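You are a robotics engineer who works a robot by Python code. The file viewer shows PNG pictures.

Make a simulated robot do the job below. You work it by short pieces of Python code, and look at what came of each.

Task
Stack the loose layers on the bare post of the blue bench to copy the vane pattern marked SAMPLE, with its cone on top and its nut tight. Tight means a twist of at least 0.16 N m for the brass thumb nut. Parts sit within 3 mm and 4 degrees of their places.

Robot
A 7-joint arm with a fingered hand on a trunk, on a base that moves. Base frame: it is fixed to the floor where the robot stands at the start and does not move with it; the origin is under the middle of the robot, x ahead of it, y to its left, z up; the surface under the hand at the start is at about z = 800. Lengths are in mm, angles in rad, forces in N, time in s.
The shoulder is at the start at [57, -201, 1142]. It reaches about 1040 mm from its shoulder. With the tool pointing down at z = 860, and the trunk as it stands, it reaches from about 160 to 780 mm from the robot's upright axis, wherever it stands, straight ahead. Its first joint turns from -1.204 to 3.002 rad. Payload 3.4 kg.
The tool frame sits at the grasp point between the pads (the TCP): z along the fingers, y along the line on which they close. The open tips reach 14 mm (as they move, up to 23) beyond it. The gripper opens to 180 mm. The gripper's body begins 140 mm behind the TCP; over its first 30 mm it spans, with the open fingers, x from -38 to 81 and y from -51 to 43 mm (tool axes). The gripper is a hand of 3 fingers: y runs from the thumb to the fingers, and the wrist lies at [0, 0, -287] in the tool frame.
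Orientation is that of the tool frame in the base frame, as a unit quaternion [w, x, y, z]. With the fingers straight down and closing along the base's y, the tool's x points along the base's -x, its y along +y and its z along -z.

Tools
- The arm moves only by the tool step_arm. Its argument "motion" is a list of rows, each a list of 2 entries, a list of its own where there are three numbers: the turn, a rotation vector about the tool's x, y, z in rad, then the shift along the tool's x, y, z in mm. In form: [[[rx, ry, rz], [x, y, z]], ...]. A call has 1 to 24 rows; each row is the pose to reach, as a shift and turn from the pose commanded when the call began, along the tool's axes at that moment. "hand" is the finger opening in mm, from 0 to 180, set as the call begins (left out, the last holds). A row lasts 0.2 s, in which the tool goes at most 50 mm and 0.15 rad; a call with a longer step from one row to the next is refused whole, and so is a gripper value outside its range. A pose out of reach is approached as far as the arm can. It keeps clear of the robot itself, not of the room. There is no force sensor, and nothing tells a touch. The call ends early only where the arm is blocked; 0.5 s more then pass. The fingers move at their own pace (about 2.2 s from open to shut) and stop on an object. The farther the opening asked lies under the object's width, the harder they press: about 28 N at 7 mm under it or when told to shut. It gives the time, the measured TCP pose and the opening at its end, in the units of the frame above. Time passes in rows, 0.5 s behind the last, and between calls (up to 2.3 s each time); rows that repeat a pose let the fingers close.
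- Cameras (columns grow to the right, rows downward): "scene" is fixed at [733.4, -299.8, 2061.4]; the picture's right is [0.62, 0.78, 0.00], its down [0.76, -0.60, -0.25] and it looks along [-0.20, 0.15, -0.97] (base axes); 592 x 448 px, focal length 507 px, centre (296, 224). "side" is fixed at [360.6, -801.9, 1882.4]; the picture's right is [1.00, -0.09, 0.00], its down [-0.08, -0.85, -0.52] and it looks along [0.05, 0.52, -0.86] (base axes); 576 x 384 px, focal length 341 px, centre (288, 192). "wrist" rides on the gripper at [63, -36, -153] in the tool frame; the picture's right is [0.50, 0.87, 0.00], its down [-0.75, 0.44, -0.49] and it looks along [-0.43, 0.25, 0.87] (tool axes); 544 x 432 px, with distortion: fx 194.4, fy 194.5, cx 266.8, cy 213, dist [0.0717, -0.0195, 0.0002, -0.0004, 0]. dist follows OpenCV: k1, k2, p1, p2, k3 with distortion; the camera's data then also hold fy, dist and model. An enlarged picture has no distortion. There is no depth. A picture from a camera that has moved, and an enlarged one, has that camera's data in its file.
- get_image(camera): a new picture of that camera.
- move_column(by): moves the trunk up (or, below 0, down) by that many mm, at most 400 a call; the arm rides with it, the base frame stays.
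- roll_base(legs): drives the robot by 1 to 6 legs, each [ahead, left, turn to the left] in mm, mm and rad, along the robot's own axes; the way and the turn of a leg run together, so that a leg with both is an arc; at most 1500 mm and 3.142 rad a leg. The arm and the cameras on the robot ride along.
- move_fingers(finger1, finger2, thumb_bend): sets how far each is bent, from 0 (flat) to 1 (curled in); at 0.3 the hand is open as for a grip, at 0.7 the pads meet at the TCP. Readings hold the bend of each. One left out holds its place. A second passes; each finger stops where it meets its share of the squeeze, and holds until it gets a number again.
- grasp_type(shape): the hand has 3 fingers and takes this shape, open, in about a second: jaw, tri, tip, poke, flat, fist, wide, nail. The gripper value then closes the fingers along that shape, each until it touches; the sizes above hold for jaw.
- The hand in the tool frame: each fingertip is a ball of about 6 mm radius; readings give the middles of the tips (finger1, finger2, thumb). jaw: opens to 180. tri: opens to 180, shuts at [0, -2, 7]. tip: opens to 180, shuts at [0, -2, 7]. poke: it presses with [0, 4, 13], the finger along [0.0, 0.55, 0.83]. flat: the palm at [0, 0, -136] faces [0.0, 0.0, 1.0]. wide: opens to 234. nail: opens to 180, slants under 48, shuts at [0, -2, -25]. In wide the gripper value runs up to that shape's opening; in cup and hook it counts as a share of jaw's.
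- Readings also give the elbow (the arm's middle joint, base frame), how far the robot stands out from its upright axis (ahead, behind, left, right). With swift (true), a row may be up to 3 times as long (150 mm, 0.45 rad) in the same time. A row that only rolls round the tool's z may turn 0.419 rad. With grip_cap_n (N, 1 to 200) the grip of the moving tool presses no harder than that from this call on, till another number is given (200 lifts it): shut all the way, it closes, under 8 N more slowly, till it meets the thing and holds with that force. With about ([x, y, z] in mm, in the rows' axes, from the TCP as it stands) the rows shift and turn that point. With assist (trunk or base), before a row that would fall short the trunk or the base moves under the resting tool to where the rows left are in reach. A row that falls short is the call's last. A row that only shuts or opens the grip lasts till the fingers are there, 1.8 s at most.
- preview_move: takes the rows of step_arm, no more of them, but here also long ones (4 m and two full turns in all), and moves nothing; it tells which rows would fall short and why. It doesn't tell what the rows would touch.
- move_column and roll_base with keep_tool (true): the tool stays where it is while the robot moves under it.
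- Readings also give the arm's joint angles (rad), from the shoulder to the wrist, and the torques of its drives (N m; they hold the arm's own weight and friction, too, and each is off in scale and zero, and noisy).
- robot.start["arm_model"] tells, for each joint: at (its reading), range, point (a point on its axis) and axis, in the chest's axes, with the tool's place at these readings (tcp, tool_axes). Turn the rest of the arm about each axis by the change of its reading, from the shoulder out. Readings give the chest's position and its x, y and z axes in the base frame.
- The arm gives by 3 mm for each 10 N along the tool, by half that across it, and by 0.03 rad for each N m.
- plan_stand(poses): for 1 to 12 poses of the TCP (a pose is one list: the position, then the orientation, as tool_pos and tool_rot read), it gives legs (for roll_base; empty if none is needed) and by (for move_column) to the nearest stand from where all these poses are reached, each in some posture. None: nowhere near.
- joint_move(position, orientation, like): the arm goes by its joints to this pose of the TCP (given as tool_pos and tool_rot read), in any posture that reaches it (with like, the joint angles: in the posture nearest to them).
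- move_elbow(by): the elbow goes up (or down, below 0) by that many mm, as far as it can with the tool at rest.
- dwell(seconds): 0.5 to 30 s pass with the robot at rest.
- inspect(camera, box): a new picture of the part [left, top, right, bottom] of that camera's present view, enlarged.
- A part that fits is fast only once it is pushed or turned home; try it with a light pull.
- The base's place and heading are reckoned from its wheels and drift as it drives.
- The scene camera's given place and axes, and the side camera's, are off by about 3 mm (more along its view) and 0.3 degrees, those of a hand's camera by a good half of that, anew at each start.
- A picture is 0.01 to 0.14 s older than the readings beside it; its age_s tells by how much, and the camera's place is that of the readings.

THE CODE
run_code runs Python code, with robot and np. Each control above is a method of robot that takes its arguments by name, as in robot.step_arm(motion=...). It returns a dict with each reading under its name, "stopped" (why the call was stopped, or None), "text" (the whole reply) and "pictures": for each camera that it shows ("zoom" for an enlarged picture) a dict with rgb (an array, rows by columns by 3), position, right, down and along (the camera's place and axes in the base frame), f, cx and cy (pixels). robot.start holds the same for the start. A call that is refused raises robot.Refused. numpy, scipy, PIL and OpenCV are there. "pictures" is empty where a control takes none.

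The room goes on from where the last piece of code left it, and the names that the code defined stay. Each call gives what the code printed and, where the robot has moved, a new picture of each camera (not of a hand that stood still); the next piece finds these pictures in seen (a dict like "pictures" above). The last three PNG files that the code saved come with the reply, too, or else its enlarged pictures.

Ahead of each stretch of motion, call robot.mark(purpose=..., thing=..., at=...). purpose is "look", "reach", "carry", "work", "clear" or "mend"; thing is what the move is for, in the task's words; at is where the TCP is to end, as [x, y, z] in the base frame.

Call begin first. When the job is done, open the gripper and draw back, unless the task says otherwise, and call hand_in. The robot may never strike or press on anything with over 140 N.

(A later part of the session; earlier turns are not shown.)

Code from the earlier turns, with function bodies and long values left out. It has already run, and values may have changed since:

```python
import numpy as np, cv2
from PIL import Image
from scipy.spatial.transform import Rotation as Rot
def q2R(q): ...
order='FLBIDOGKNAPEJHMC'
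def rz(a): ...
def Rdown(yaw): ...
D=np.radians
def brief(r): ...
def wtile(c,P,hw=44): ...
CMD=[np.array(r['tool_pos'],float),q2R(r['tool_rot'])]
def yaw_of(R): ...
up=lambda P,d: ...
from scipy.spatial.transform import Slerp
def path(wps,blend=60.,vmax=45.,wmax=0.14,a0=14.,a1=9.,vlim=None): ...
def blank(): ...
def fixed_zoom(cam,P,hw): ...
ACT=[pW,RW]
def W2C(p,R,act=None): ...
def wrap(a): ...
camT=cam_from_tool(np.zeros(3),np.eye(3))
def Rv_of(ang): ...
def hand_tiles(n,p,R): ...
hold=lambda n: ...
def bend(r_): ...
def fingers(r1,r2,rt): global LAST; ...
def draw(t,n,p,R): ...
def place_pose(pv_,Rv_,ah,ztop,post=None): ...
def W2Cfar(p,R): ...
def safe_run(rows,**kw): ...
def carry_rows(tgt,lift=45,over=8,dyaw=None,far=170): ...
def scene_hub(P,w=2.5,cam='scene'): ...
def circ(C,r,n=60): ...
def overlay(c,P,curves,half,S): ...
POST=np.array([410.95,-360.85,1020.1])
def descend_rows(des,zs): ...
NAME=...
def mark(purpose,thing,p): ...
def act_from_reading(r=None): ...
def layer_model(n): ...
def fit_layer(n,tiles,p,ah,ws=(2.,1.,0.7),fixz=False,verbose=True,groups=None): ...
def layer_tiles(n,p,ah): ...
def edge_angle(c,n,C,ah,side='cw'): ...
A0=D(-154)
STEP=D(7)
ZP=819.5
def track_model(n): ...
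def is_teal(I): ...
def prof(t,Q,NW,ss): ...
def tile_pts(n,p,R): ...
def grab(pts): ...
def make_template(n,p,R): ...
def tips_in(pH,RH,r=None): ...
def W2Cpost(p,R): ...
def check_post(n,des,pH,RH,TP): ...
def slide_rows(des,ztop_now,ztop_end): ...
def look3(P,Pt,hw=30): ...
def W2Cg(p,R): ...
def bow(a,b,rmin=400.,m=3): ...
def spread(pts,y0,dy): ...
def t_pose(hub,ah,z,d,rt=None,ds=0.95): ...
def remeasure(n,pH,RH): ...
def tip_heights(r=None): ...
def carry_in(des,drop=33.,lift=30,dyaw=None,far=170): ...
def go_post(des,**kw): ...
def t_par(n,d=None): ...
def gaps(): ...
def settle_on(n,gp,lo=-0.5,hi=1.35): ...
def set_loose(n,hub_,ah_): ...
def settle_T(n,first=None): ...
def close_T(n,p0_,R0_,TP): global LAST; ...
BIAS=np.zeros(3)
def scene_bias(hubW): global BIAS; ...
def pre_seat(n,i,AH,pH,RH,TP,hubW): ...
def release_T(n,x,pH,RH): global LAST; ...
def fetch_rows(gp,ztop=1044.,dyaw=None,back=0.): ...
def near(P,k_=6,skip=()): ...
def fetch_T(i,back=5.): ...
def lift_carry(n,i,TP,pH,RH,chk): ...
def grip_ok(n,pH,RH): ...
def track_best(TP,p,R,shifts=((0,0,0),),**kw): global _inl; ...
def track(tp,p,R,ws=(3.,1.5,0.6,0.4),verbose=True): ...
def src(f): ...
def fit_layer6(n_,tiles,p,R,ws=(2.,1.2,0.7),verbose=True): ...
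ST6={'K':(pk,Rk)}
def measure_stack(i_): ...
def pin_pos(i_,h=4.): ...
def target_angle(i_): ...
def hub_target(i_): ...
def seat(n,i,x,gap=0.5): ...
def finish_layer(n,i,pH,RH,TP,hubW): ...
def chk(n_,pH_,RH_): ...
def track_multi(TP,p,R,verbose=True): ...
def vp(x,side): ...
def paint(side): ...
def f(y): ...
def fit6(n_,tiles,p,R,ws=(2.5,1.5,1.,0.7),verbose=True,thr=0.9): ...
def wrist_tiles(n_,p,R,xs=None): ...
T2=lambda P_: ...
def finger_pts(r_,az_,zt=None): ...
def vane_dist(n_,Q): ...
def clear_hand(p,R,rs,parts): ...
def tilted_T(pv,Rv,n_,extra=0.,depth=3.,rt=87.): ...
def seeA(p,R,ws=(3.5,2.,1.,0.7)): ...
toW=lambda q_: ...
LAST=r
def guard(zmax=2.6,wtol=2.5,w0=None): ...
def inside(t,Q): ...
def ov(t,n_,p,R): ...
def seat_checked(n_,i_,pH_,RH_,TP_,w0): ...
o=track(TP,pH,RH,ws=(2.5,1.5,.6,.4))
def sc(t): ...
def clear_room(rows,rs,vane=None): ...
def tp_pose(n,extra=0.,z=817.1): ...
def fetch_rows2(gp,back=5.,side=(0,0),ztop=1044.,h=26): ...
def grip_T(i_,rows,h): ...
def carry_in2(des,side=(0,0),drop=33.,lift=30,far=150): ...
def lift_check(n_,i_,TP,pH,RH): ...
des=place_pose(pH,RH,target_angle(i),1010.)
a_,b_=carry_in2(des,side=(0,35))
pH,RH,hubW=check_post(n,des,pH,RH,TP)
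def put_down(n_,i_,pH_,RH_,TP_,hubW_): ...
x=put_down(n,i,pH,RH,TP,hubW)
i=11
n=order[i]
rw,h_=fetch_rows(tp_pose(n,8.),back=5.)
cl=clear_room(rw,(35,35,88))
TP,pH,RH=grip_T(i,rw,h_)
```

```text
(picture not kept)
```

```python
pH,RH=lift_check(n,i,TP,pH,RH)
des=place_pose(pH,RH,target_angle(i),1010.)
a_,b_=carry_in(des); cl=clear_room(a_,(25,25,88),(n,pH,RH)); print(len(a_),cl)
assert cl['sample']>22 and cl['post']>8
r=safe_run(a_+b_)
pH,RH,hubW=check_post(n,des,pH,RH,TP); tips_in(pH,RH); scene_bias(hubW)
blank()
```

```text
t 320.8 stop None pos [451.0, 2.3, 841.8] yaw -96.81 z-axis [-0.0015, -0.0013] w 85.3 tips [[19.6, 10.4, 9.2], [-21.0, 10.6, 9.7], [0.7, -86.6, 7.4]]
   q [1.34, 1.073, -1.798, 2.395, 1.152, -1.37, -1.641] tq [15.41, 4.15, 8.7, 4.14, -0.91, -0.19, -0.06] elbow [291.1, -311.3, 1218.5] chest [68.8, 203.7, 1275.1] base [58.5, 211.5, 0.003]
   rows 4 meas-cmd [-0.25  0.89  1.05] [-0.0005, -0.0047, -0.0033]
track E hub [-0.98 75.78  7.8 ] ang -86.14 pitch 0.39 roll 0.13 inl 328 / 403 med 0.024
   tips in vane [[66.6, -16.1, -1.9], [63.7, 24.4, -2.3], [162.1, 9.3, -0.7]]
   thumb to end 4.4 ok
15 {'sample': 190.3, 'post': 17.7}
t 325.2 stop None pos [431.4, -438.8, 1015.7] yaw -163.09 z-axis [0.0053, 0.0048] w 85.3 tips [[19.6, 12.6, 9.3], [-21.0, 10.6, 9.7], [0.7, -86.6, 7.4]]
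   q [1.56, 1.712, -1.45, 1.831, 1.595, -1.649, -1.744] tq [6.95, 2.26, 10.53, 1.11, -1.09, -0.01, -0.03] elbow [67.8, -374.9, 1276.8] chest [68.7, 202.1, 1273.5] base [58.5, 211.5, 0.003]
   rows 19 meas-cmd [-0.71 -0.41  0.7 ] [-0.0022, -0.0046, 0.0033]
Traceback (most recent call last):
  File "code62", line 13, in check_post
    locate(near(np.r_[POST[:2],0],7,skip=(n,)),des,w=(4,2.5))
    ~~~~~~^^^^^^^^^^^^^^^^^^^^^^^^^^^^^^^^^^^^^^^^^^^^^^^^^^^
  File "code21", line 31, in locate
    s=least_squares(lambda x:np.r_[(proj(corr(cam,x),P)-uv).ravel()/0.4,x[:3]/3,x[3:]/0.008],np.zeros(6),loss='soft_l1',x_scale='jac')
  File "code21", line 31, in <lambda>
    s=least_squares(lambda x:np.r_[(proj(corr(cam,x),P)-uv).ravel()/0.4,x[:3]/3,x[3:]/0.008],np.zeros(6),loss='soft_l1',x_scale='jac')
                                    ~~~~^^^^^^^^^^^^^^^
  File "code5", line 27, in proj
    q=(np.asarray(P,float)-c['position'])@Rm(c).T
       ~~~~~~~~~~~~~~~~~~~^~~~~~~~~~~~~~
ValueError: operands could not be broadcast together with shapes (0,) (3,)
at 325 s; pictures: scene, wrist, side, 2157_zoom.png, 2158_zoom.png, 2159_zoom.png
```

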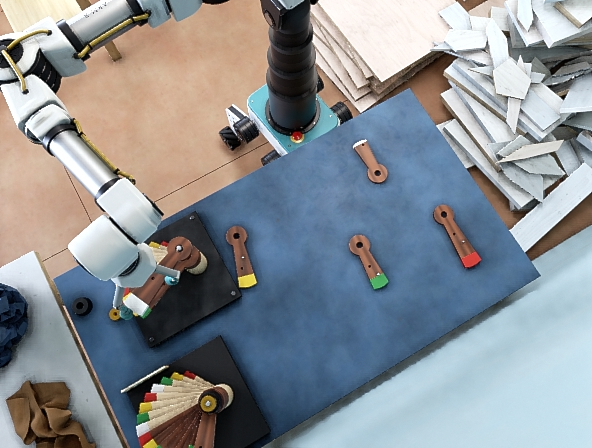

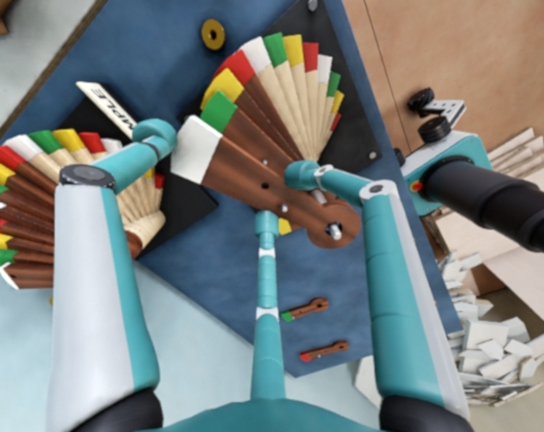

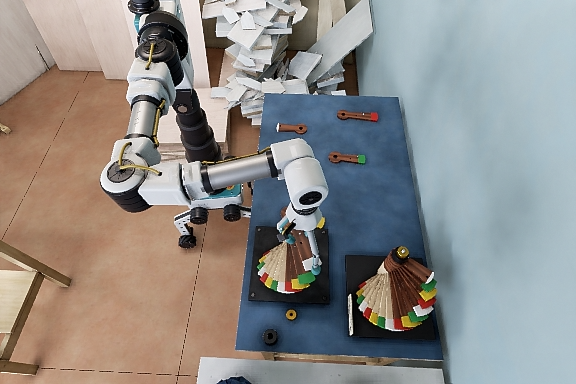

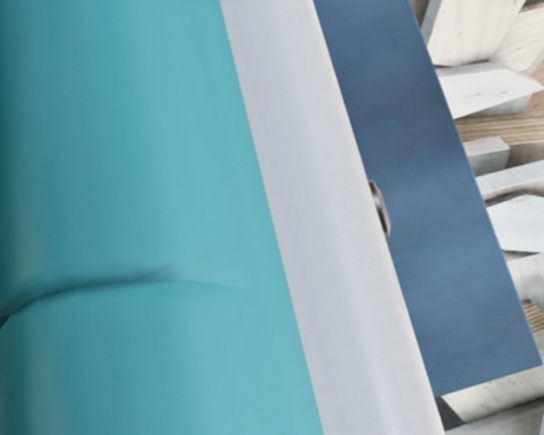

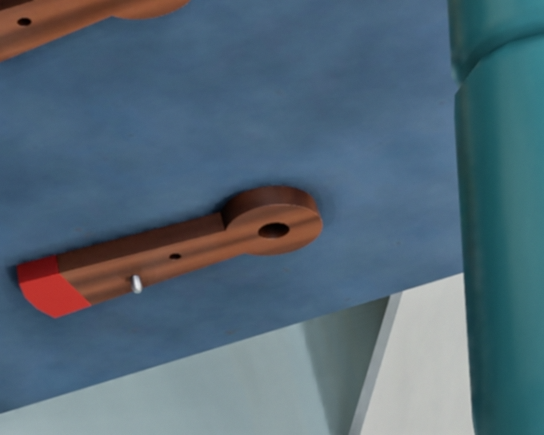

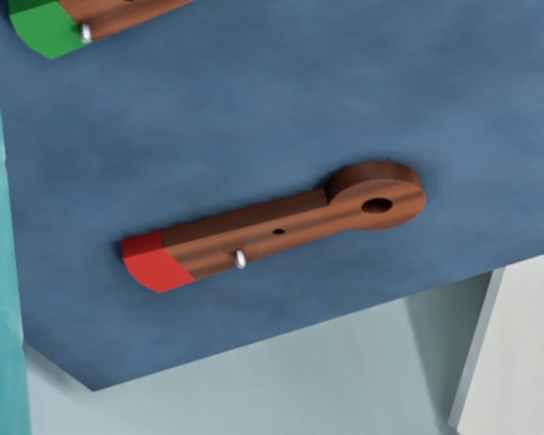

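```python
OFFW=np.array([1.2,3.7,1.5])
def act_from_reading(r=None):
    r=r or LAST
    return np.array(r['tool_pos'])+OFFW, rz(D(0.36))@q2R(r['tool_rot'])
def check_post(n_,des,pH_,RH_,TP_):
    global BIAS
    ACT[0],ACT[1]=act_from_reading()
    o=track(TP_,pH_,RH_,ws=(2.,1.,0.5,0.4)); assert o is not None
    pH_,RH_=o; hubW=ACT[0]+ACT[1]@pH_; ang=yaw_of(ACT[1]@RH_)
    print('   readings: hub',hubW,'minus post',hubW[:2]-POST[:2],'angle %.2f'%np.degrees(ang),'tilt',np.degrees((ACT[1]@RH_)[:2,2]))
    x=fit_layer(n_,layer_tiles(n_,hubW,ang),hubW,ang,ws=(2.,1.2,0.7))
    if abs(x[2]-hubW[2])<2: hubW[2]=0.6*hubW[2]+0.4*x[2]
    o,t=scene_hub(hubW); print('   scene',o['C'][:2]-POST[:2],round(o['r'],2),o['inl'])
    BIAS=np.zeros(3)
    assert o['inl']>0.6 and abs(o['r']-8.47)<0.18 and np.linalg.norm(o['C']-hubW)<2.2, 'scene hub'
    BIAS=0.85*ACT[1].T@np.r_[(o['C']-hubW)[:2],0]; ACT[0][2]+=hubW[2]-(ACT[0]+ACT[1]@pH_)[2]
    Image.fromarray(np.hstack([wtile(camT,pH_,hw=36)['rgb'][:432],t['rgb'][:432]])).save('c.png')
    return pH_,RH_,hubW
pH,RH,hubW=check_post(n,des,pH,RH,TP); tips_in(pH,RH); print(BIAS)
```

```text
track E hub [-1.03 75.62  7.7 ] ang -86.12 pitch 0.39 roll 0.06 inl 160 / 403 med 0.030
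   readings: hub [ 411.17 -362.55 1009.74] minus post [ 0.22 -1.7 ] angle -76.62 tilt [-0.34  0.12]
layer E hub [ 410.71 -362.01 1009.61] angle -76.91 inl 268 / 360 bias -0.12
   scene [-0.29 -1.27] 8.51 0.9027777777777778
   tips in vane [[64.3, -16.3, -2.1], [63.5, 24.3, -2.4], [162.0, 9.3, -0.8]]
[ 0.31  0.47 -0.  ]
at 325 s; pictures: c.png
```

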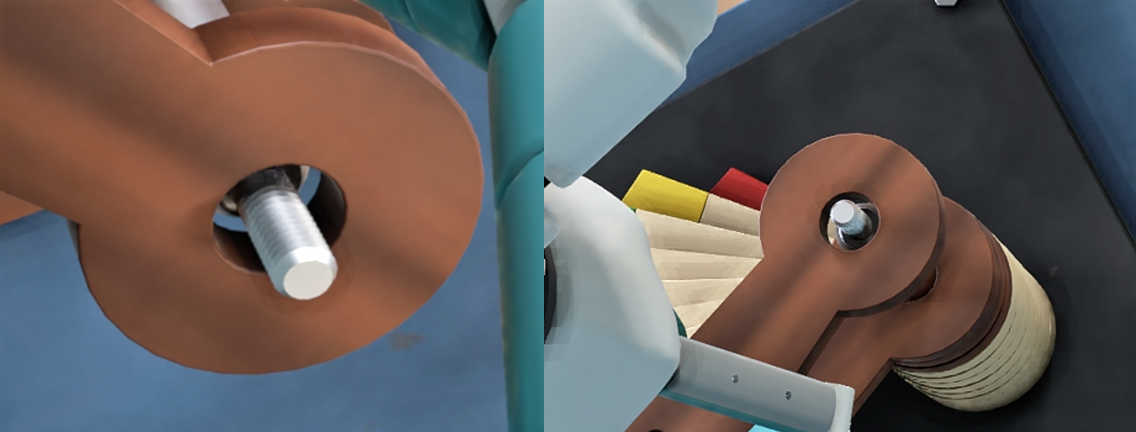

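```python
print(np.degrees(target_angle(i)),np.degrees(A0+i*STEP))
x=put_down(n,i,pH,RH,TP,hubW)
release_T(n,x,pH,RH)
```

```text
-76.73686887048183 -77.0
t 326.7 stop None pos [431.5, -436.5, 1002.3] yaw -163.68 z-axis [-0.0014, 0.0099] w 83.7 tips [[21.3, 9.7, 8.0], [-20.6, 9.9, 8.0], [-0.3, -86.4, 6.9]]
   q [1.541, 1.709, -1.468, 1.829, 1.595, -1.621, -1.733] tq [6.91, 2.94, 10.5, 0.9, -1.14, -0.16, 0.01] elbow [66.8, -376.6, 1278.1] chest [68.8, 202.1, 1273.5] base [58.5, 211.5, 0.003]
   rows 5 meas-cmd [-0.71  0.62 -0.24] [0.0008, -0.0037, -0.0047]
track E hub [ 0.43 72.73  0.11] ang -86.73 pitch -4.73 roll -0.22 inl 151 / 403 med 0.041
Traceback (most recent call last):
  File "code133", line 2, in <module>
    x=put_down(n,i,pH,RH,TP,hubW)
  File "code129", line 7, in put_down
    o=track(TP_,pH_,RH_,ws=(2.,1.,0.5,0.4)); assert o is not None and abs(o[0][2]-pH_[2])<1.5, 'caught'
                                                    ^^^^^^^^^^^^^^^^^^^^^^^^^^^^^^^^^^^^^^^^^
AssertionError: caught
at 327 s; pictures: scene, wrist, side, 2172_zoom.png, 2173_zoom.png, 2174_zoom.png
```

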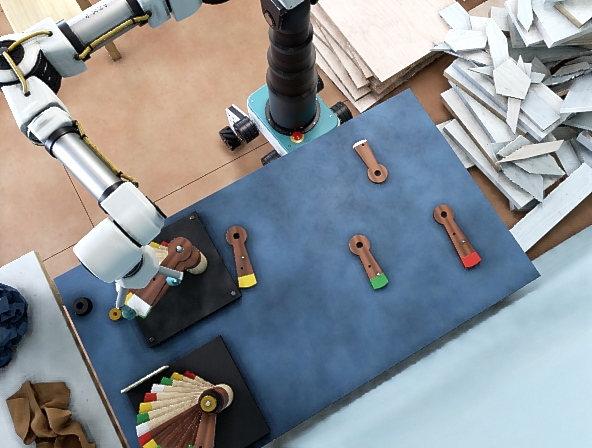

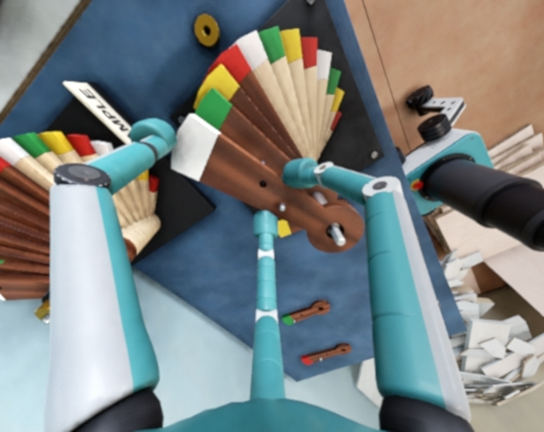

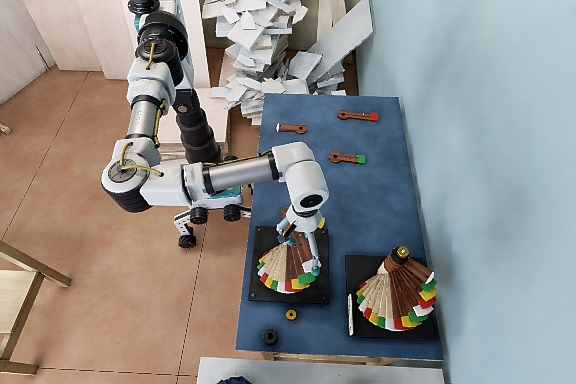

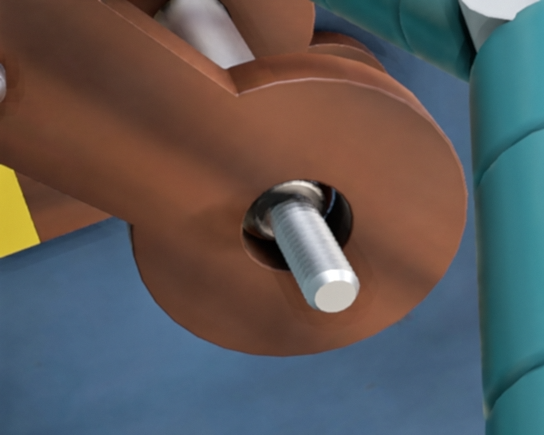

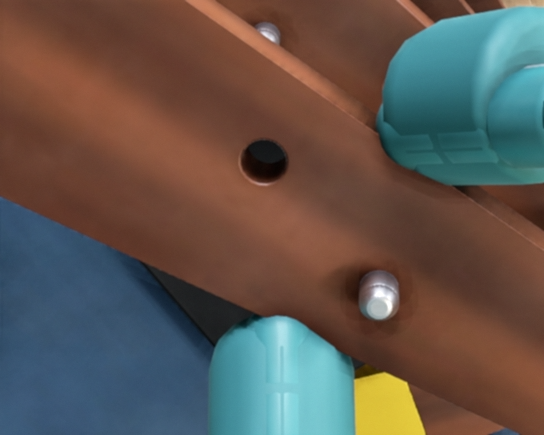

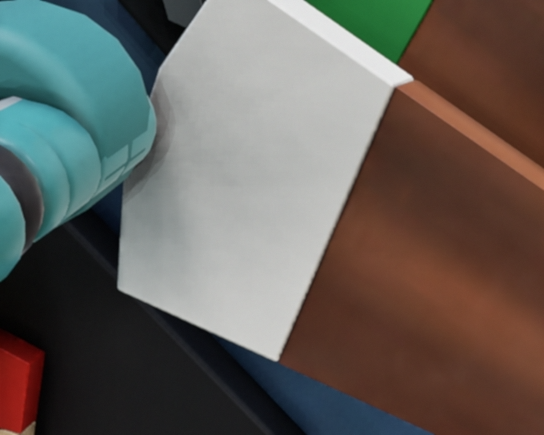

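```python
ACT[0],ACT[1]=act_from_reading()
pE,RE=track(TP,*o,ws=(1.5,1.,.5,.4)) if o is not None and len(o)==2 and False else track(TP,np.array([0.43,72.73,0.11]),RH@Rot.from_rotvec([0,D(5.1),0]).as_matrix(),ws=(2.,1.,.5,.4))
tips_in(pE,RE)
pw,Rw=ACT[0]+ACT[1]@pE,ACT[1]@RE; print(pw,np.degrees(Rot.from_matrix(Rw).as_euler('ZYX')))
tW_=wrist_tiles(n,pw,Rw); tF=layer_tiles(n,pw,yaw_of(Rw))
a1=fit6(n,tW_,pw,Rw); a2=fit6(n,tF,pw,Rw)
for a_ in ((pw,Rw),a1,a2): print('bottom centre',a_[0]-10*a_[1][:,2]-np.r_[POST[:2],0])
t1=fixed_zoom('scene',pw,14); t3=wtile(camT,pE,hw=20); t4=wtile(camT,np.array(LAST['fingertips'][2]),hw=30); t2=fixed_zoom('side',pw+Rw@[150,9,0],16)
Image.fromarray(np.vstack([np.hstack([sc(t1),sc(t2)]),np.hstack([sc(t3),sc(t4)])])).save('c.png')
```

```text
track E hub [ 0.42 72.74  0.11] ang -86.73 pitch -4.71 roll -0.15 inl 155 / 403 med 0.042
   tips in vane [[64.6, -17.3, -2.5], [62.0, 24.6, -2.9], [158.9, 9.8, 6.3]]
[ 411.42 -363.25 1004.41] [-76.58   5.28   0.2 ]
fit6 E [ 411.42 -363.44 1004.39] [-76.62   5.1    0.42] inl [(108, 128), (69, 75), (100, 104), (64, 64)]
fit6 E [ 410.89 -362.59 1004.81] [-76.75   5.42   0.74] inl [(93, 142), (52, 98), (84, 105), (59, 99)]
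bottom centre [  0.29  -1.49 994.45]
bottom centre [  0.34  -1.7  994.43]
bottom centre [ -0.15  -0.79 994.86]
at 327 s; pictures: c.png
```

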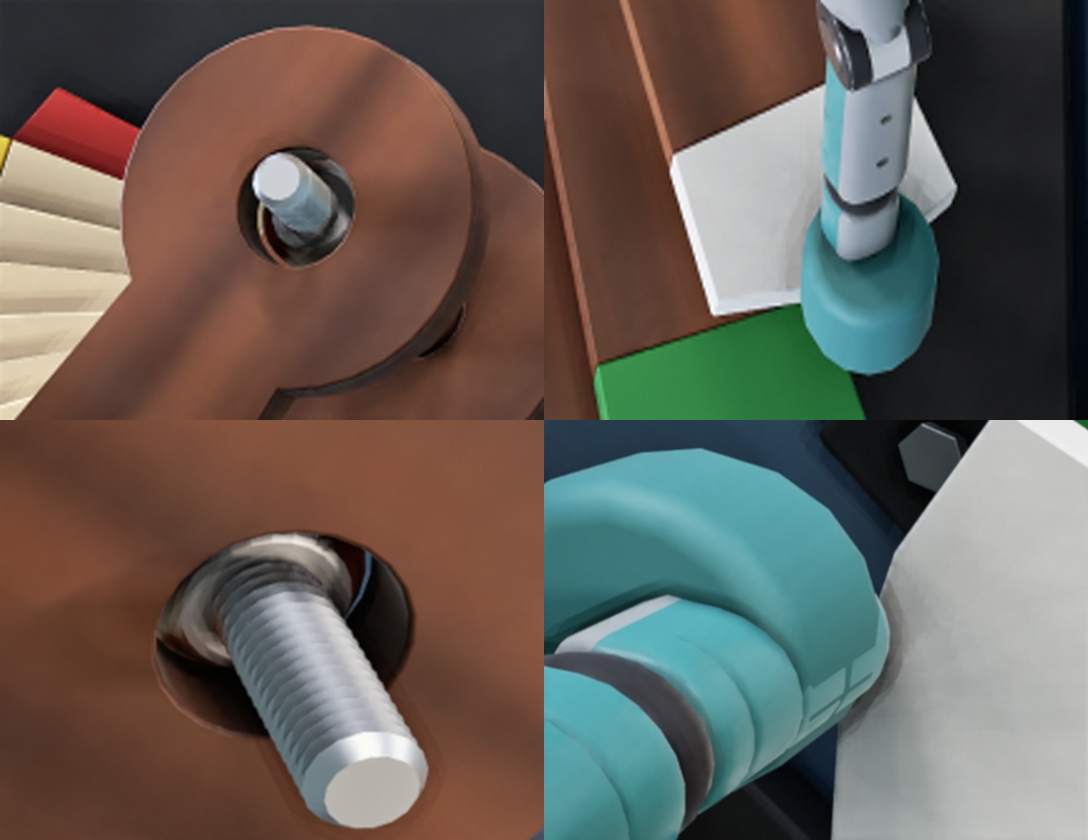

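```python
pw=(pw+a2[0])/2
cb=pw-10*Rw[:,2]                       # hole's bottom centre now
R_end=Rot.from_euler('ZYX',[D(-60),D(22),0]).as_matrix(); cb_end=np.r_[POST[:2]+0.5*np.array([np.cos(D(-60)),np.sin(D(-60))]),995.0]
ACT[0]=pw-ACT[1]@pE
ct=pE+RE@[0,0,-10.]; sl=Slerp([0,1],Rot.from_matrix([Rw,R_end])); rw=[]
for f_ in (0.05,0.17,0.33,0.5,0.67,0.83,0.95,1.0):
    Rt_=sl(f_).as_matrix()@RE.T; rw.append(W2C(cb+(cb_end-cb)*f_-Rt_@ct,Rt_))
parts={m_:(m_,*ST6[m_]) for m_ in 'PA'}
cl=[clear_hand(*toW(q_),(24,24,87),parts) for q_ in rw]; print({k_:round(min(c_[k_] for c_ in cl),1) for k_ in cl[0]},clear_room(rw,(24,24,87)))
for tilt in (22,28):
    R_=Rot.from_euler('ZYX',[D(-60),D(tilt),0]).as_matrix(); Q=cb_end+np.vstack([layer_model(n)[0],[[155,-14,0],[158,9,0]]])@R_.T
    print(tilt,'E underside to P',vane_dist('P',(Q[Q[:,2]<975]-ST6['P'][0])@ST6['P'][1]).min())
mark('mend',NAME[n],rw[-1][0])
r=safe_run(rw)
o=track_multi(TP,pE,RE); tips_in(*o)
ACT[0],ACT[1]=act_from_reading(); pw,Rw=ACT[0]+ACT[1]@o[0],ACT[1]@o[1]; print(pw,np.degrees(Rot.from_matrix(Rw).as_euler('ZYX')),pw-10*Rw[:,2]-np.r_[POST[:2],0])
t1=fixed_zoom('scene',pw,24); t3=wtile(camT,o[0],hw=30)
Image.fromarray(np.hstack([sc(t1),sc(t3)])).save('c.png')
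```

```text
{'f1P': 44.8, 'f1A': 54.4, 'f1post': 46.9, 'f2P': 51.3, 'f2A': 62.4, 'f2post': 47.2, 'thP': 39.5, 'thA': 58.9, 'thpost': 137.4} {'sample': 152.1, 'post': 47.7}
22 E underside to P 18.662489969552368
28 E underside to P 9.064616658233367
t 328.9 stop None pos [450.9, -428.0, 980.9] yaw -147.07 z-axis [-0.1506, 0.2505] w 84.5 tips [[20.6, 10.0, 9.5], [-21.7, 10.8, 9.7], [-0.3, -86.4, 6.9]]
   q [1.503, 1.51, -1.475, 1.449, 1.805, -1.742, -2.189] tq [10.81, 2.59, 10.05, 1.24, -0.83, -0.25, 0.0] elbow [143.9, -371.9, 1275.7] chest [69.3, 201.9, 1276.6] base [58.5, 211.5, 0.003]
   rows 8 meas-cmd [-0.59 -1.07 -0.43] [-0.0046, -0.0027, -0.004]
track E hub [-1.05 73.12  0.69] ang -86.22 pitch -5.89 roll 0.61 inl 139 / 403 med 0.039
   tips in vane [[65.0, -17.4, -2.3], [61.4, 24.7, -2.5], [159.0, 9.7, 10.3]]
[ 414.3  -365.22 1003.11] [-60.54  22.88  -1.18] [  1.26  -1.09 993.9 ]
at 329 s; pictures: scene, wrist, side, c.png
```

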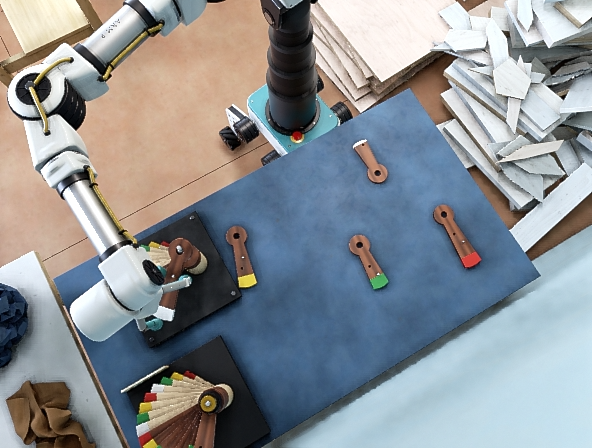

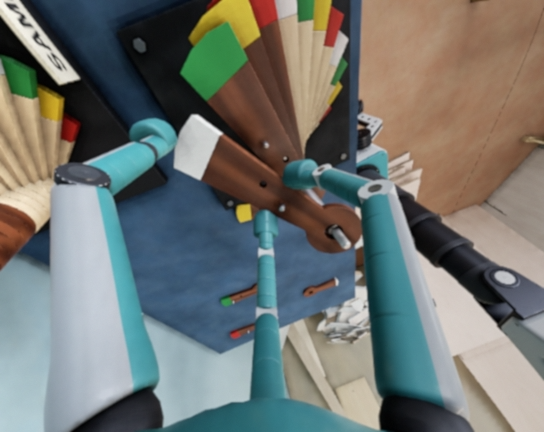

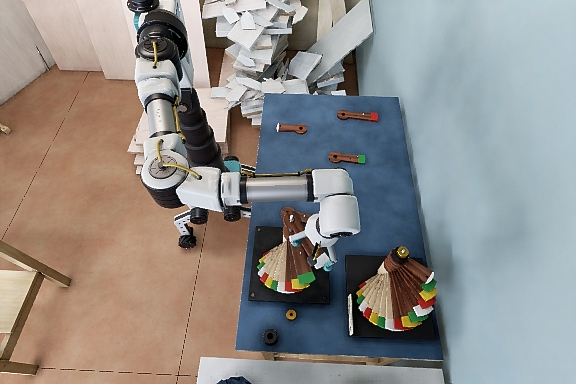

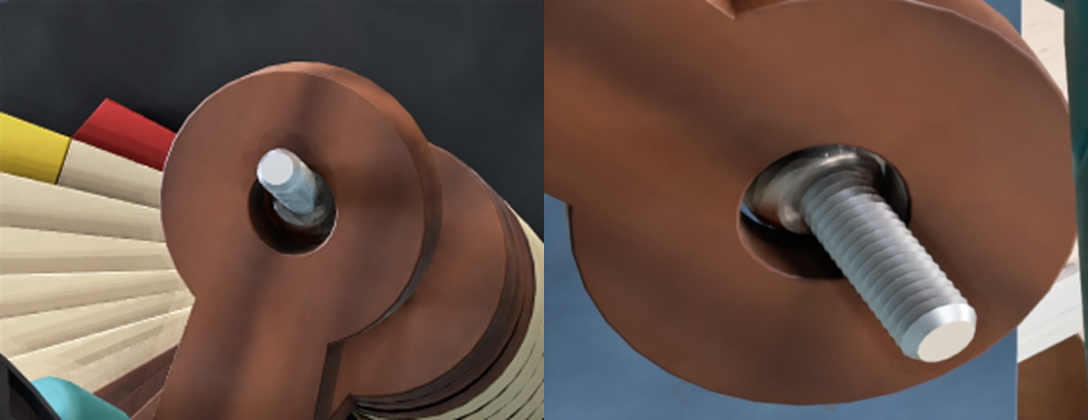

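```python
pE,RE=o
r=robot.move_fingers(finger1=bend(36),finger2=bend(36)); LAST=r; brief(r)
ACT[0],ACT[1]=act_from_reading()
t1=fixed_zoom('scene',pw+Rw@[70,0,0],44); w_=robot.inspect(camera='wrist',box=[140,90,400,296])['pictures']['zoom']
Image.fromarray(np.hstack([cv2.resize(t1['rgb'],(888,672)),cv2.resize(w_['rgb'],(840,672))])).save('c.png')
for dp in (0,3,6):
    R_=Rw@Rot.from_rotvec([0,D(dp),0]).as_matrix()
    a1=fit6(n,wrist_tiles(n,pw,R_),pw,R_,ws=(3.5,2.5,1.5,1,.7))
```

```text
t 330.3 stop None pos [450.8, -427.6, 981.4] yaw -146.95 z-axis [-0.1532, 0.2515] w 96.4 tips [[33.7, 19.4, 7.2], [-34.1, 19.0, 8.3], [-0.3, -86.4, 6.9]]
   q [1.503, 1.508, -1.475, 1.447, 1.806, -1.744, -2.189] tq [11.0, 2.71, 10.09, 0.83, -0.78, -0.21, -0.01] elbow [143.9, -371.9, 1275.7] chest [69.2, 202.1, 1276.6] base [58.5, 211.5, 0.003]
fit6 E [ 414.16 -365.2  1002.73] [-60.81  22.55  -1.02] inl [(110, 129), (83, 88), (100, 108), (65, 65)]
fit6 E [ 414.15 -365.22 1002.74] [-60.82  22.54  -0.97] inl [(110, 129), (78, 83), (102, 107), (64, 64)]
fit6 E [ 414.14 -365.24 1002.74] [-60.81  22.55  -0.95] inl [(107, 129), (76, 82), (102, 105), (63, 63)]
at 330 s; pictures: scene, wrist, side, c.png
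```

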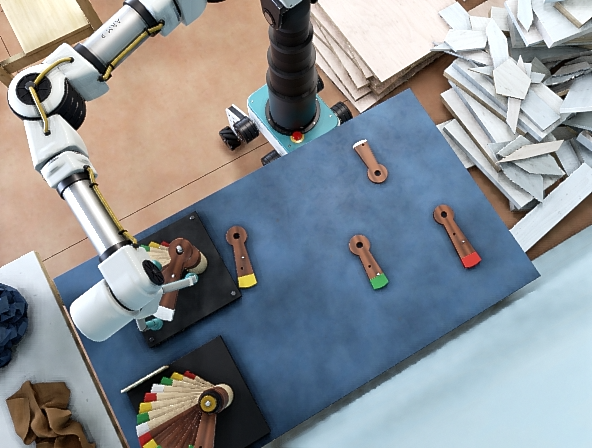

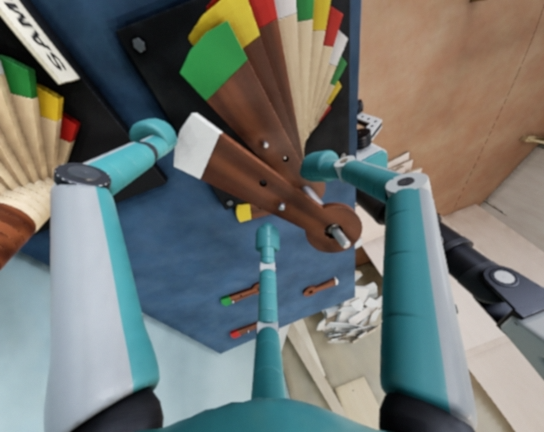

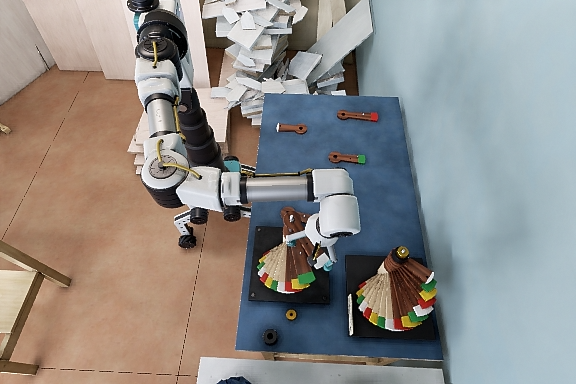

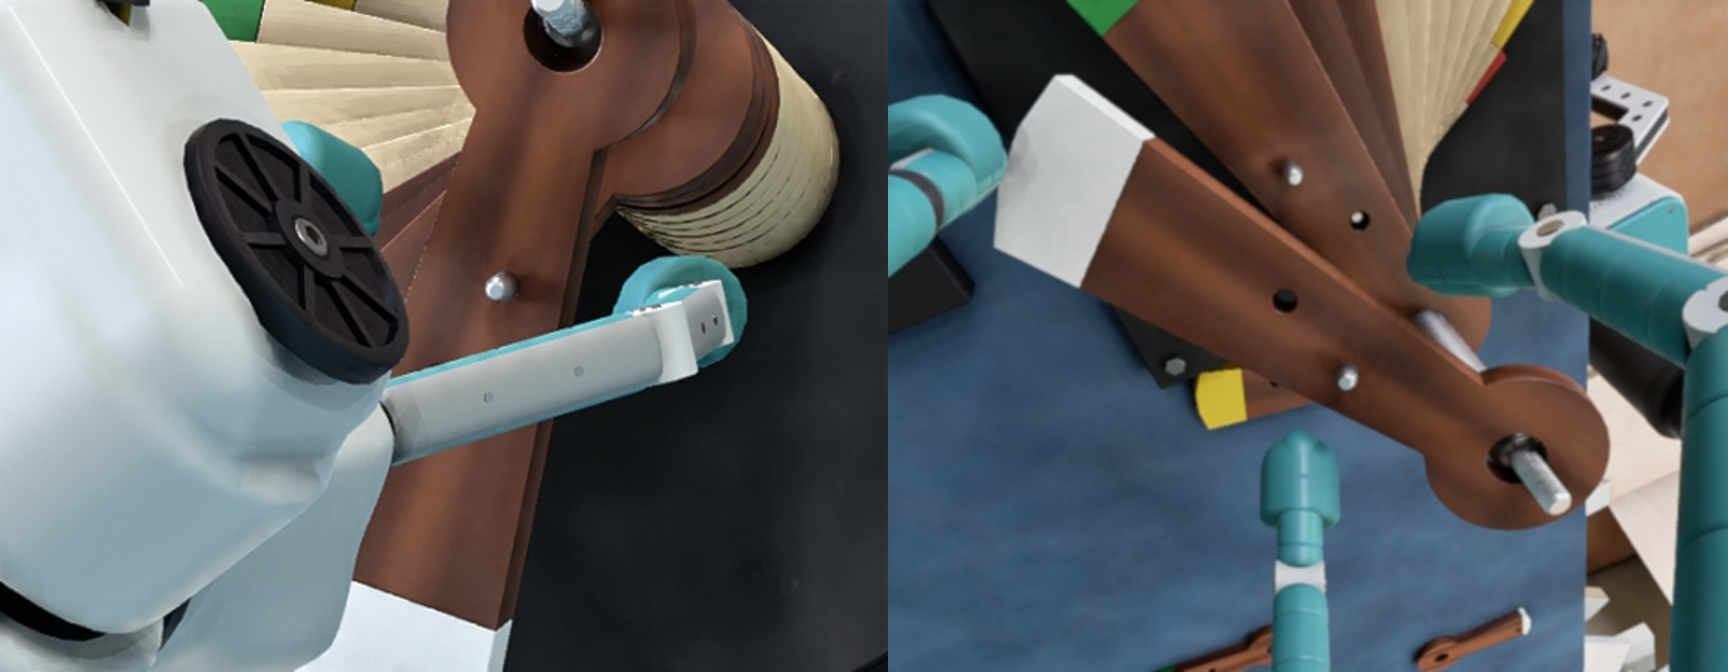

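```python
pT,RT_=track_multi(TP,ACT[1].T@(a1[0]-ACT[0]),ACT[1].T@a1[1]); tips_in(pT,RT_)
Rgoal=Rdown(D(-86.5))@Rot.from_rotvec([0,D(0.9),0]).as_matrix()
print('goal pitch',-np.degrees(np.arcsin(Rgoal[2,0])),np.degrees(yaw_of(Rgoal)))
if -np.arcsin(Rgoal[2,0])<0: Rgoal=Rdown(D(-86.5))@Rot.from_rotvec([0,D(-0.9),0]).as_matrix()
print('goal pitch',-np.degrees(np.arcsin(Rgoal[2,0])))
def cmd_for(pT,RT_,pg,Rg):
    pv=CMD[0]+CMD[1]@pT; Rv=CMD[1]@RT_; R_=Rv@Rg.T
    return pv-R_@pg,R_
w1=cmd_for(pT,RT_,pT+[1,10,0.5],RT_); w2=cmd_for(pT,RT_,np.array([0,84.,6.4]),Rgoal); w3=cmd_for(pT,RT_,np.array([0,79.5,6.4]),Rgoal)
rw=path([w1,w2,w3],blend=[4,2],vmax=6,wmax=0.06,a0=3,a1=2)
pv,Rv=CMD[0]+CMD[1]@pT,CMD[1]@RT_
for q_ in rw:
    t_=np.array([Rv.T@(q_[0]+q_[1]@np.array(t)-pv) for t in LAST['fingertips']]); print(t_[2].round(1),(vane_dist(n,t_)-6.5).round(1))
r=safe_run(rw)
pT,RT_=track_multi(TP,np.array([0,79.5,6.4]),Rgoal); tips_in(pT,RT_)
blank()
```

```text
track E hub [-0.84 72.67  1.19] ang -85.96 pitch -5.86 roll 0.35 inl 145 / 403 med 0.040
   tips in vane [[55.9, -30.7, -0.5], [51.7, 37.0, -1.6], [158.5, 10.6, 10.6]]
goal pitch -0.9 -86.5
goal pitch 0.9
[159.8  10.8  10.8] [11.2 11.2  4.5]
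[163.5  11.5  11.4] [10.5 11.3  6.3]
[168.5  12.    9.1] [ 9.8 11.3  7.7]
[169.5  11.3   2.2] [10.1 11.   5.6]
[169.   10.7  -2.9] [10.4 10.8  4.9]
[166.5  10.5  -3.1] [10.6 10.9  2.3]
[165.5  10.4  -3.1] [10.6 11.   1.4]
t 332.0 stop None pos [453.4, -432.0, 976.2] yaw -147.72 z-axis [-0.2082, 0.345] w 96.4 tips [[33.7, 19.4, 7.2], [-34.1, 19.0, 8.3], [-0.3, -86.4, 6.9]]
   q [1.485, 1.414, -1.473, 1.234, 1.869, -1.826, -2.278] tq [13.43, 4.02, 9.54, 1.06, -0.74, -0.38, 0.03] elbow [176.0, -365.9, 1270.6] chest [69.5, 202.0, 1276.6] base [58.5, 211.5, 0.003]
   rows 7 meas-cmd [-1.21 -0.59  0.97] [-0.0044, -0.003, -0.0061]
track E hub [ 0.14 79.4   6.84] ang -86.64 pitch 0.87 roll 0.09 inl 136 / 403 med 0.031
   tips in vane [[61.9, -30.0, -1.3], [58.3, 37.7, -2.3], [165.5, 10.2, -2.5]]
at 332 s; pictures: scene, wrist, side, c.png
```

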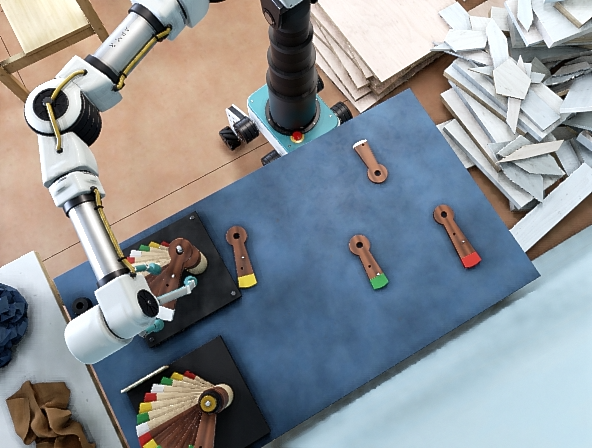

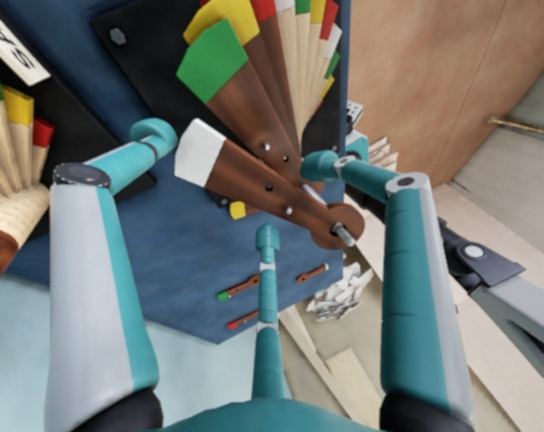

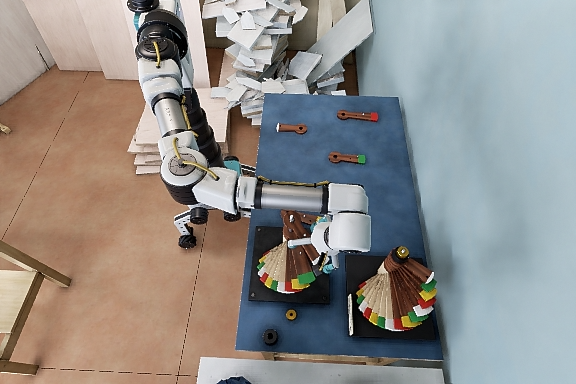

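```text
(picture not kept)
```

```python
dv=pT-[0,76.0,5.9]
r=safe_run([(CMD[0]+CMD[1]@(dv*f_),CMD[1].copy()) for f_ in (0.6,1.0)])
pT,RT_=track_multi(TP,pT-dv,RT_); tips_in(pT,RT_)
assert pT[1]<77.6 and pT[2]<7
d_,rs,rt=t_par(n,pT[1]); print(rs)
r=robot.move_fingers(finger1=bend(rs-9),finger2=bend(rs-9)); LAST=r; brief(r)
pH,RH=track_multi(TP,pT,RT_); tips_in(pH,RH); grip_ok(n,pH,RH)
blank()
```

```text
t 333.0 stop None pos [452.5, -429.1, 976.5] yaw -147.71 z-axis [-0.2077, 0.3433] w 97.1 tips [[33.7, 19.4, 7.2], [-34.1, 19.0, 8.3], [0.0, -88.2, 6.9]]
   q [1.484, 1.424, -1.471, 1.262, 1.873, -1.82, -2.262] tq [12.28, 4.12, 9.38, 1.44, -0.53, -0.4, 0.02] elbow [176.2, -365.6, 1270.0] chest [69.5, 201.9, 1276.6] base [58.5, 211.5, 0.003]
   rows 2 meas-cmd [-0.11 -0.55  0.75] [-0.0062, -0.0036, -0.006]
track E hub [ 0.51 75.54  5.5 ] ang -86.67 pitch 0.74 roll 0.18 inl 138 / 403 med 0.037
   tips in vane [[57.9, -29.9, -2.5], [54.4, 37.8, -3.4], [163.4, 10.0, -3.5]]
26.754222010685186
t 334.4 stop None pos [452.3, -429.4, 976.8] yaw -147.56 z-axis [-0.2106, 0.3444] w 85.9 tips [[21.6, 11.3, 9.1], [-19.9, 11.0, 9.4], [-0.1, -87.4, 9.2]]
   q [1.484, 1.422, -1.471, 1.255, 1.873, -1.824, -2.265] tq [12.63, 4.05, 9.09, 1.15, -0.82, -0.13, 0.05] elbow [177.1, -367.3, 1271.6] chest [69.2, 202.4, 1276.6] base [58.4, 211.6, 0.003]
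track E hub [ 0.35 75.25  6.55] ang -86.62 pitch 0.56 roll -0.25 inl 145 / 403 med 0.038
   tips in vane [[65.1, -17.5, -3.1], [62.9, 24.0, -3.6], [162.3, 10.0, -4.3]]
   thumb to end 4.6 ok
at 334 s; pictures: scene, wrist, side, c.png
```

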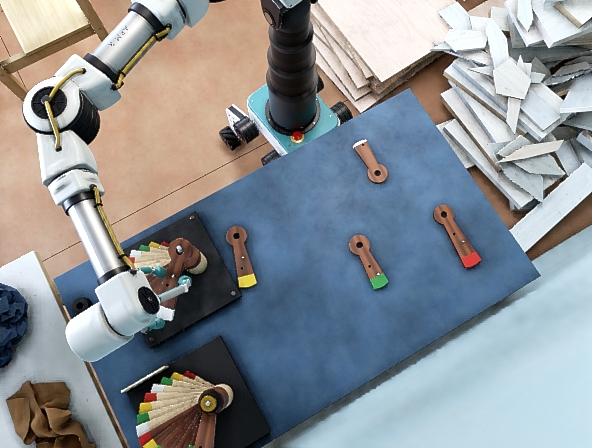

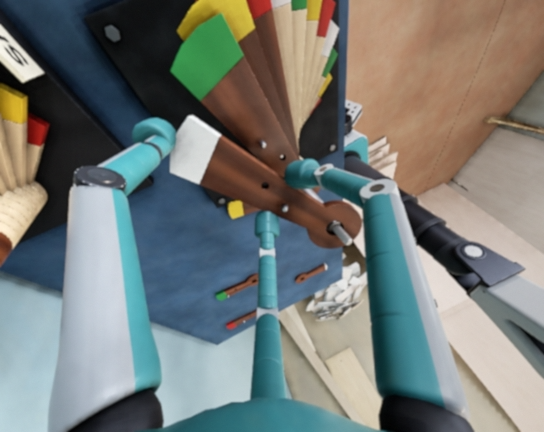

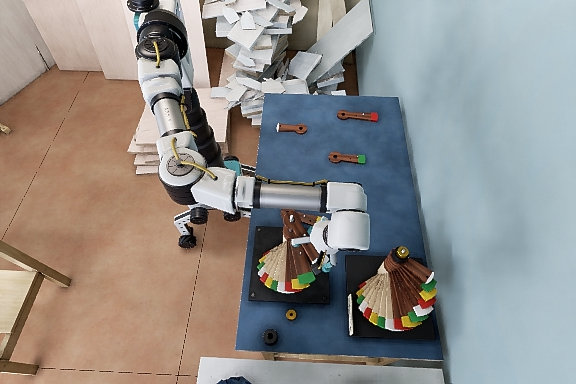

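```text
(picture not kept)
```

```python
AH=target_angle(i); des=place_pose(pH,RH,AH,1010.); tg=W2Cpost(*des); tg=(tg[0]+[0.6,0.3,0],tg[1])
ct=pH+RH@[0,0,-5.]
c0=CMD[0]+CMD[1]@ct; c1=tg[0]+tg[1]@ct+[0,0,6]; print(c0,c1)
sl=Slerp([0,1],Rot.from_matrix([CMD[1],tg[1]])); rw=[]
for f_ in (0.03,0.09,0.18,0.3,0.44,0.59,0.73,0.86,0.95,1.0):
    R_=sl(f_).as_matrix(); rw.append((c0+(c1-c0)*f_-R_@ct,R_))
rw+=[up(tg,3),tg]
r=safe_run(rw)
pH,RH,hubW=check_post(n,des,pH,RH,TP); tips_in(pH,RH); print(BIAS)
```

```text
[ 412.62 -367.03  995.86] [ 411.86 -365.17 1008.7 ]
t 337.2 stop None pos [432.4, -438.2, 1014.0] yaw -163.79 z-axis [-0.0057, 0.0113] w 85.8 tips [[21.6, 11.3, 9.1], [-19.9, 11.0, 9.4], [-0.3, -87.7, 9.5]]
   q [1.501, 1.702, -1.414, 1.819, 1.604, -1.637, -1.733] tq [7.08, 3.79, 10.55, 0.96, -0.96, -0.04, -0.05] elbow [66.8, -375.7, 1283.8] chest [69.2, 201.8, 1277.2] base [58.4, 211.5, 0.003]
   rows 12 meas-cmd [-0.86 -0.82  0.5 ] [0.0028, -0.0008, -0.0004]
track E hub [ 0.3  75.3   5.85] ang -86.61 pitch -0.05 roll 0.11 inl 155 / 403 med 0.025
   readings: hub [ 411.81 -362.35 1010.59] minus post [ 0.86 -1.5 ] angle -76.82 tilt [ 0.45 -0.67]
layer E hub [ 411.42 -361.06 1009.96] angle -76.71 inl 247 / 353 bias -0.10
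   scene [ 0.6  -0.28] 8.53 0.9166666666666666
   tips in vane [[65.2, -17.5, -3.2], [63.0, 24.0, -3.4], [162.7, 10.2, -3.5]]
[-0.09  1.06  0.01]
at 337 s; pictures: scene, wrist, side, c.png
```

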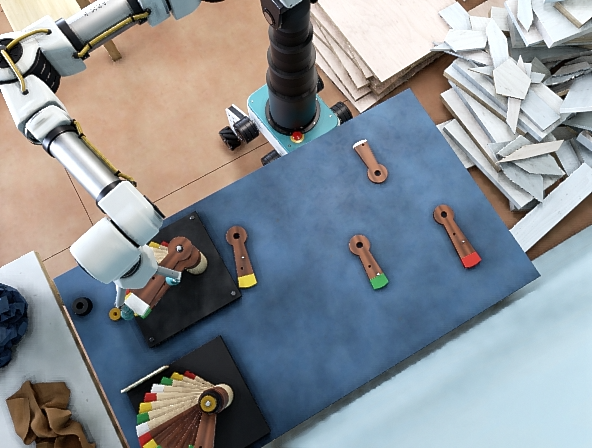

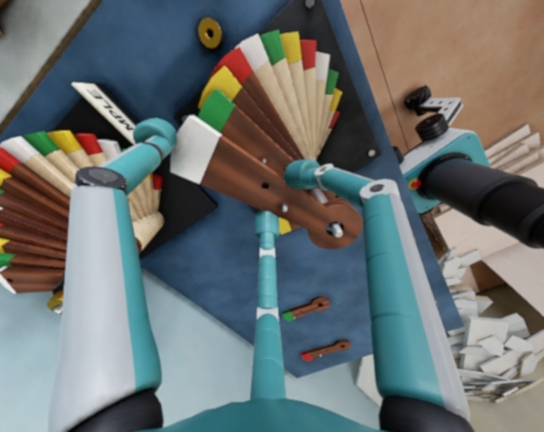

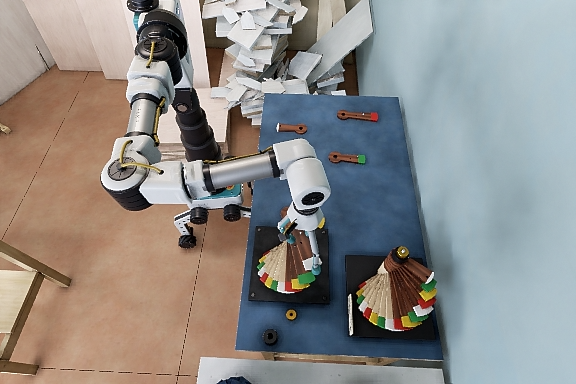

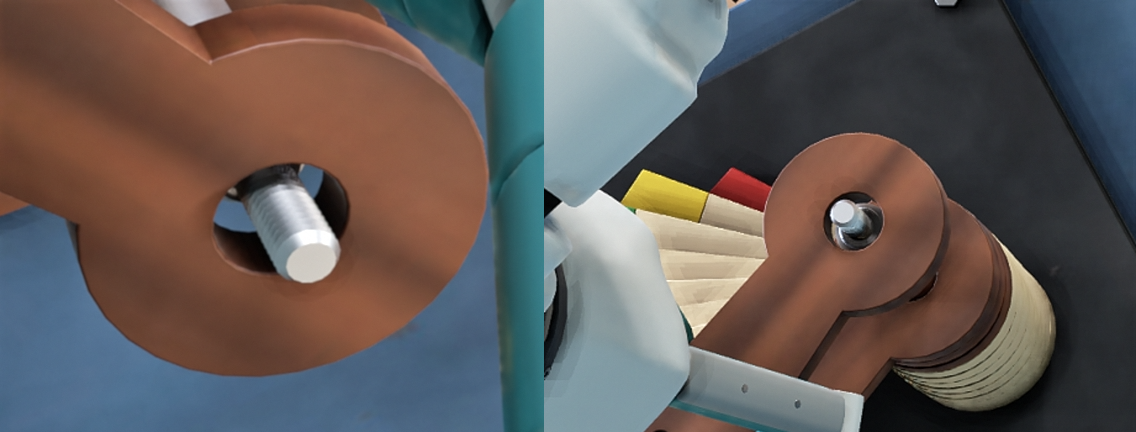

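```python
BIAS[1]-=0.25
mark('carry',NAME[n],W2Cpost(*place_pose(pH,RH,target_angle(i),ZP+10*(i+1)))[0])
x=put_down(n,i,pH,RH,TP,hubW)
release_T(n,x,pH,RH)
```

```text
t 338.6 stop None pos [432.0, -437.2, 1001.2] yaw -163.79 z-axis [0.0006, -0.004] w 85.8 tips [[21.6, 11.3, 9.1], [-19.9, 11.0, 9.4], [-0.3, -87.7, 9.5]]
   q [1.48, 1.712, -1.431, 1.841, 1.581, -1.593, -1.723] tq [6.88, 3.2, 10.62, 0.38, -1.11, -0.02, -0.06] elbow [65.5, -375.6, 1282.5] chest [69.2, 201.8, 1277.2] base [58.5, 211.5, 0.003]
   rows 5 meas-cmd [-0.61 -0.62 -0.49] [-0.0008, 0.0009, -0.0018]
track E hub [ 0.28 75.28  5.88] ang -86.60 pitch -0.13 roll -0.17 inl 151 / 403 med 0.039
t 340.0 stop None pos [431.4, -435.9, 954.6] yaw -163.79 z-axis [0.0003, -0.002] w 85.9 tips [[21.6, 11.3, 9.1], [-19.9, 11.0, 9.4], [-0.3, -87.7, 9.5]]
   q [1.412, 1.709, -1.494, 1.841, 1.557, -1.466, -1.717] tq [6.24, 4.6, 9.78, 2.15, -0.23, -0.07, 0.02] elbow [67.6, -375.4, 1281.4] chest [69.2, 201.3, 1277.2] base [58.5, 211.5, 0.003]
   rows 4 meas-cmd [-1.21  0.68 -0.09] [0.0012, 0.0012, -0.0018]
track E hub [ 0.43 74.6   4.92] ang -86.68 pitch -0.60 roll -0.06 inl 146 / 403 med 0.031
   by readings: hub [ 410.84 -360.12  950.1 ] angle -76.82
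layer E hub [ 411.22 -360.61  950.86] angle -76.85 inl 253 / 360 bias -0.11
   seat: turn 0.11 dz -10.8 shift [-0.13 -0.54]
t 341.1 stop None pos [432.5, -436.7, 945.7] yaw -163.79 z-axis [0.0006, -0.004] w 85.9 tips [[21.6, 11.3, 9.1], [-19.9, 11.0, 9.4], [-0.3, -87.7, 9.5]]
   q [1.396, 1.705, -1.506, 1.838, 1.55, -1.44, -1.717] tq [5.6, 5.53, 9.08, 1.19, -0.52, -0.04, -0.02] elbow [68.8, -374.6, 1281.8] chest [69.0, 201.8, 1277.3] base [58.5, 211.6, 0.003]
   rows 5 meas-cmd [-0.12  0.38  1.79] [-0.0008, 0.0009, -0.0037]
layer E hub [ 411.3  -360.98  941.7 ] angle -76.77 inl 242 / 356 bias -0.09
t 342.1 stop None pos [433.0, -436.2, 944.5] yaw -163.79 z-axis [0.0006, -0.004] w 95.8 tips [[30.5, 17.8, 7.4], [-31.7, 18.6, 8.2], [0.4, -87.4, 7.0]]
   q [1.395, 1.707, -1.508, 1.838, 1.55, -1.435, -1.719] tq [7.28, 5.96, 10.43, 0.54, -0.94, -0.12, -0.02] elbow [68.8, -374.6, 1281.8] chest [69.1, 201.9, 1277.2] base [58.5, 211.5, 0.003]
   tips in vane [[59.2, -26.7, -1.6], [54.7, 35.3, -2.2], [162.4, 9.5, -1.0]]
at 342 s; pictures: scene, wrist, side, c.png
```

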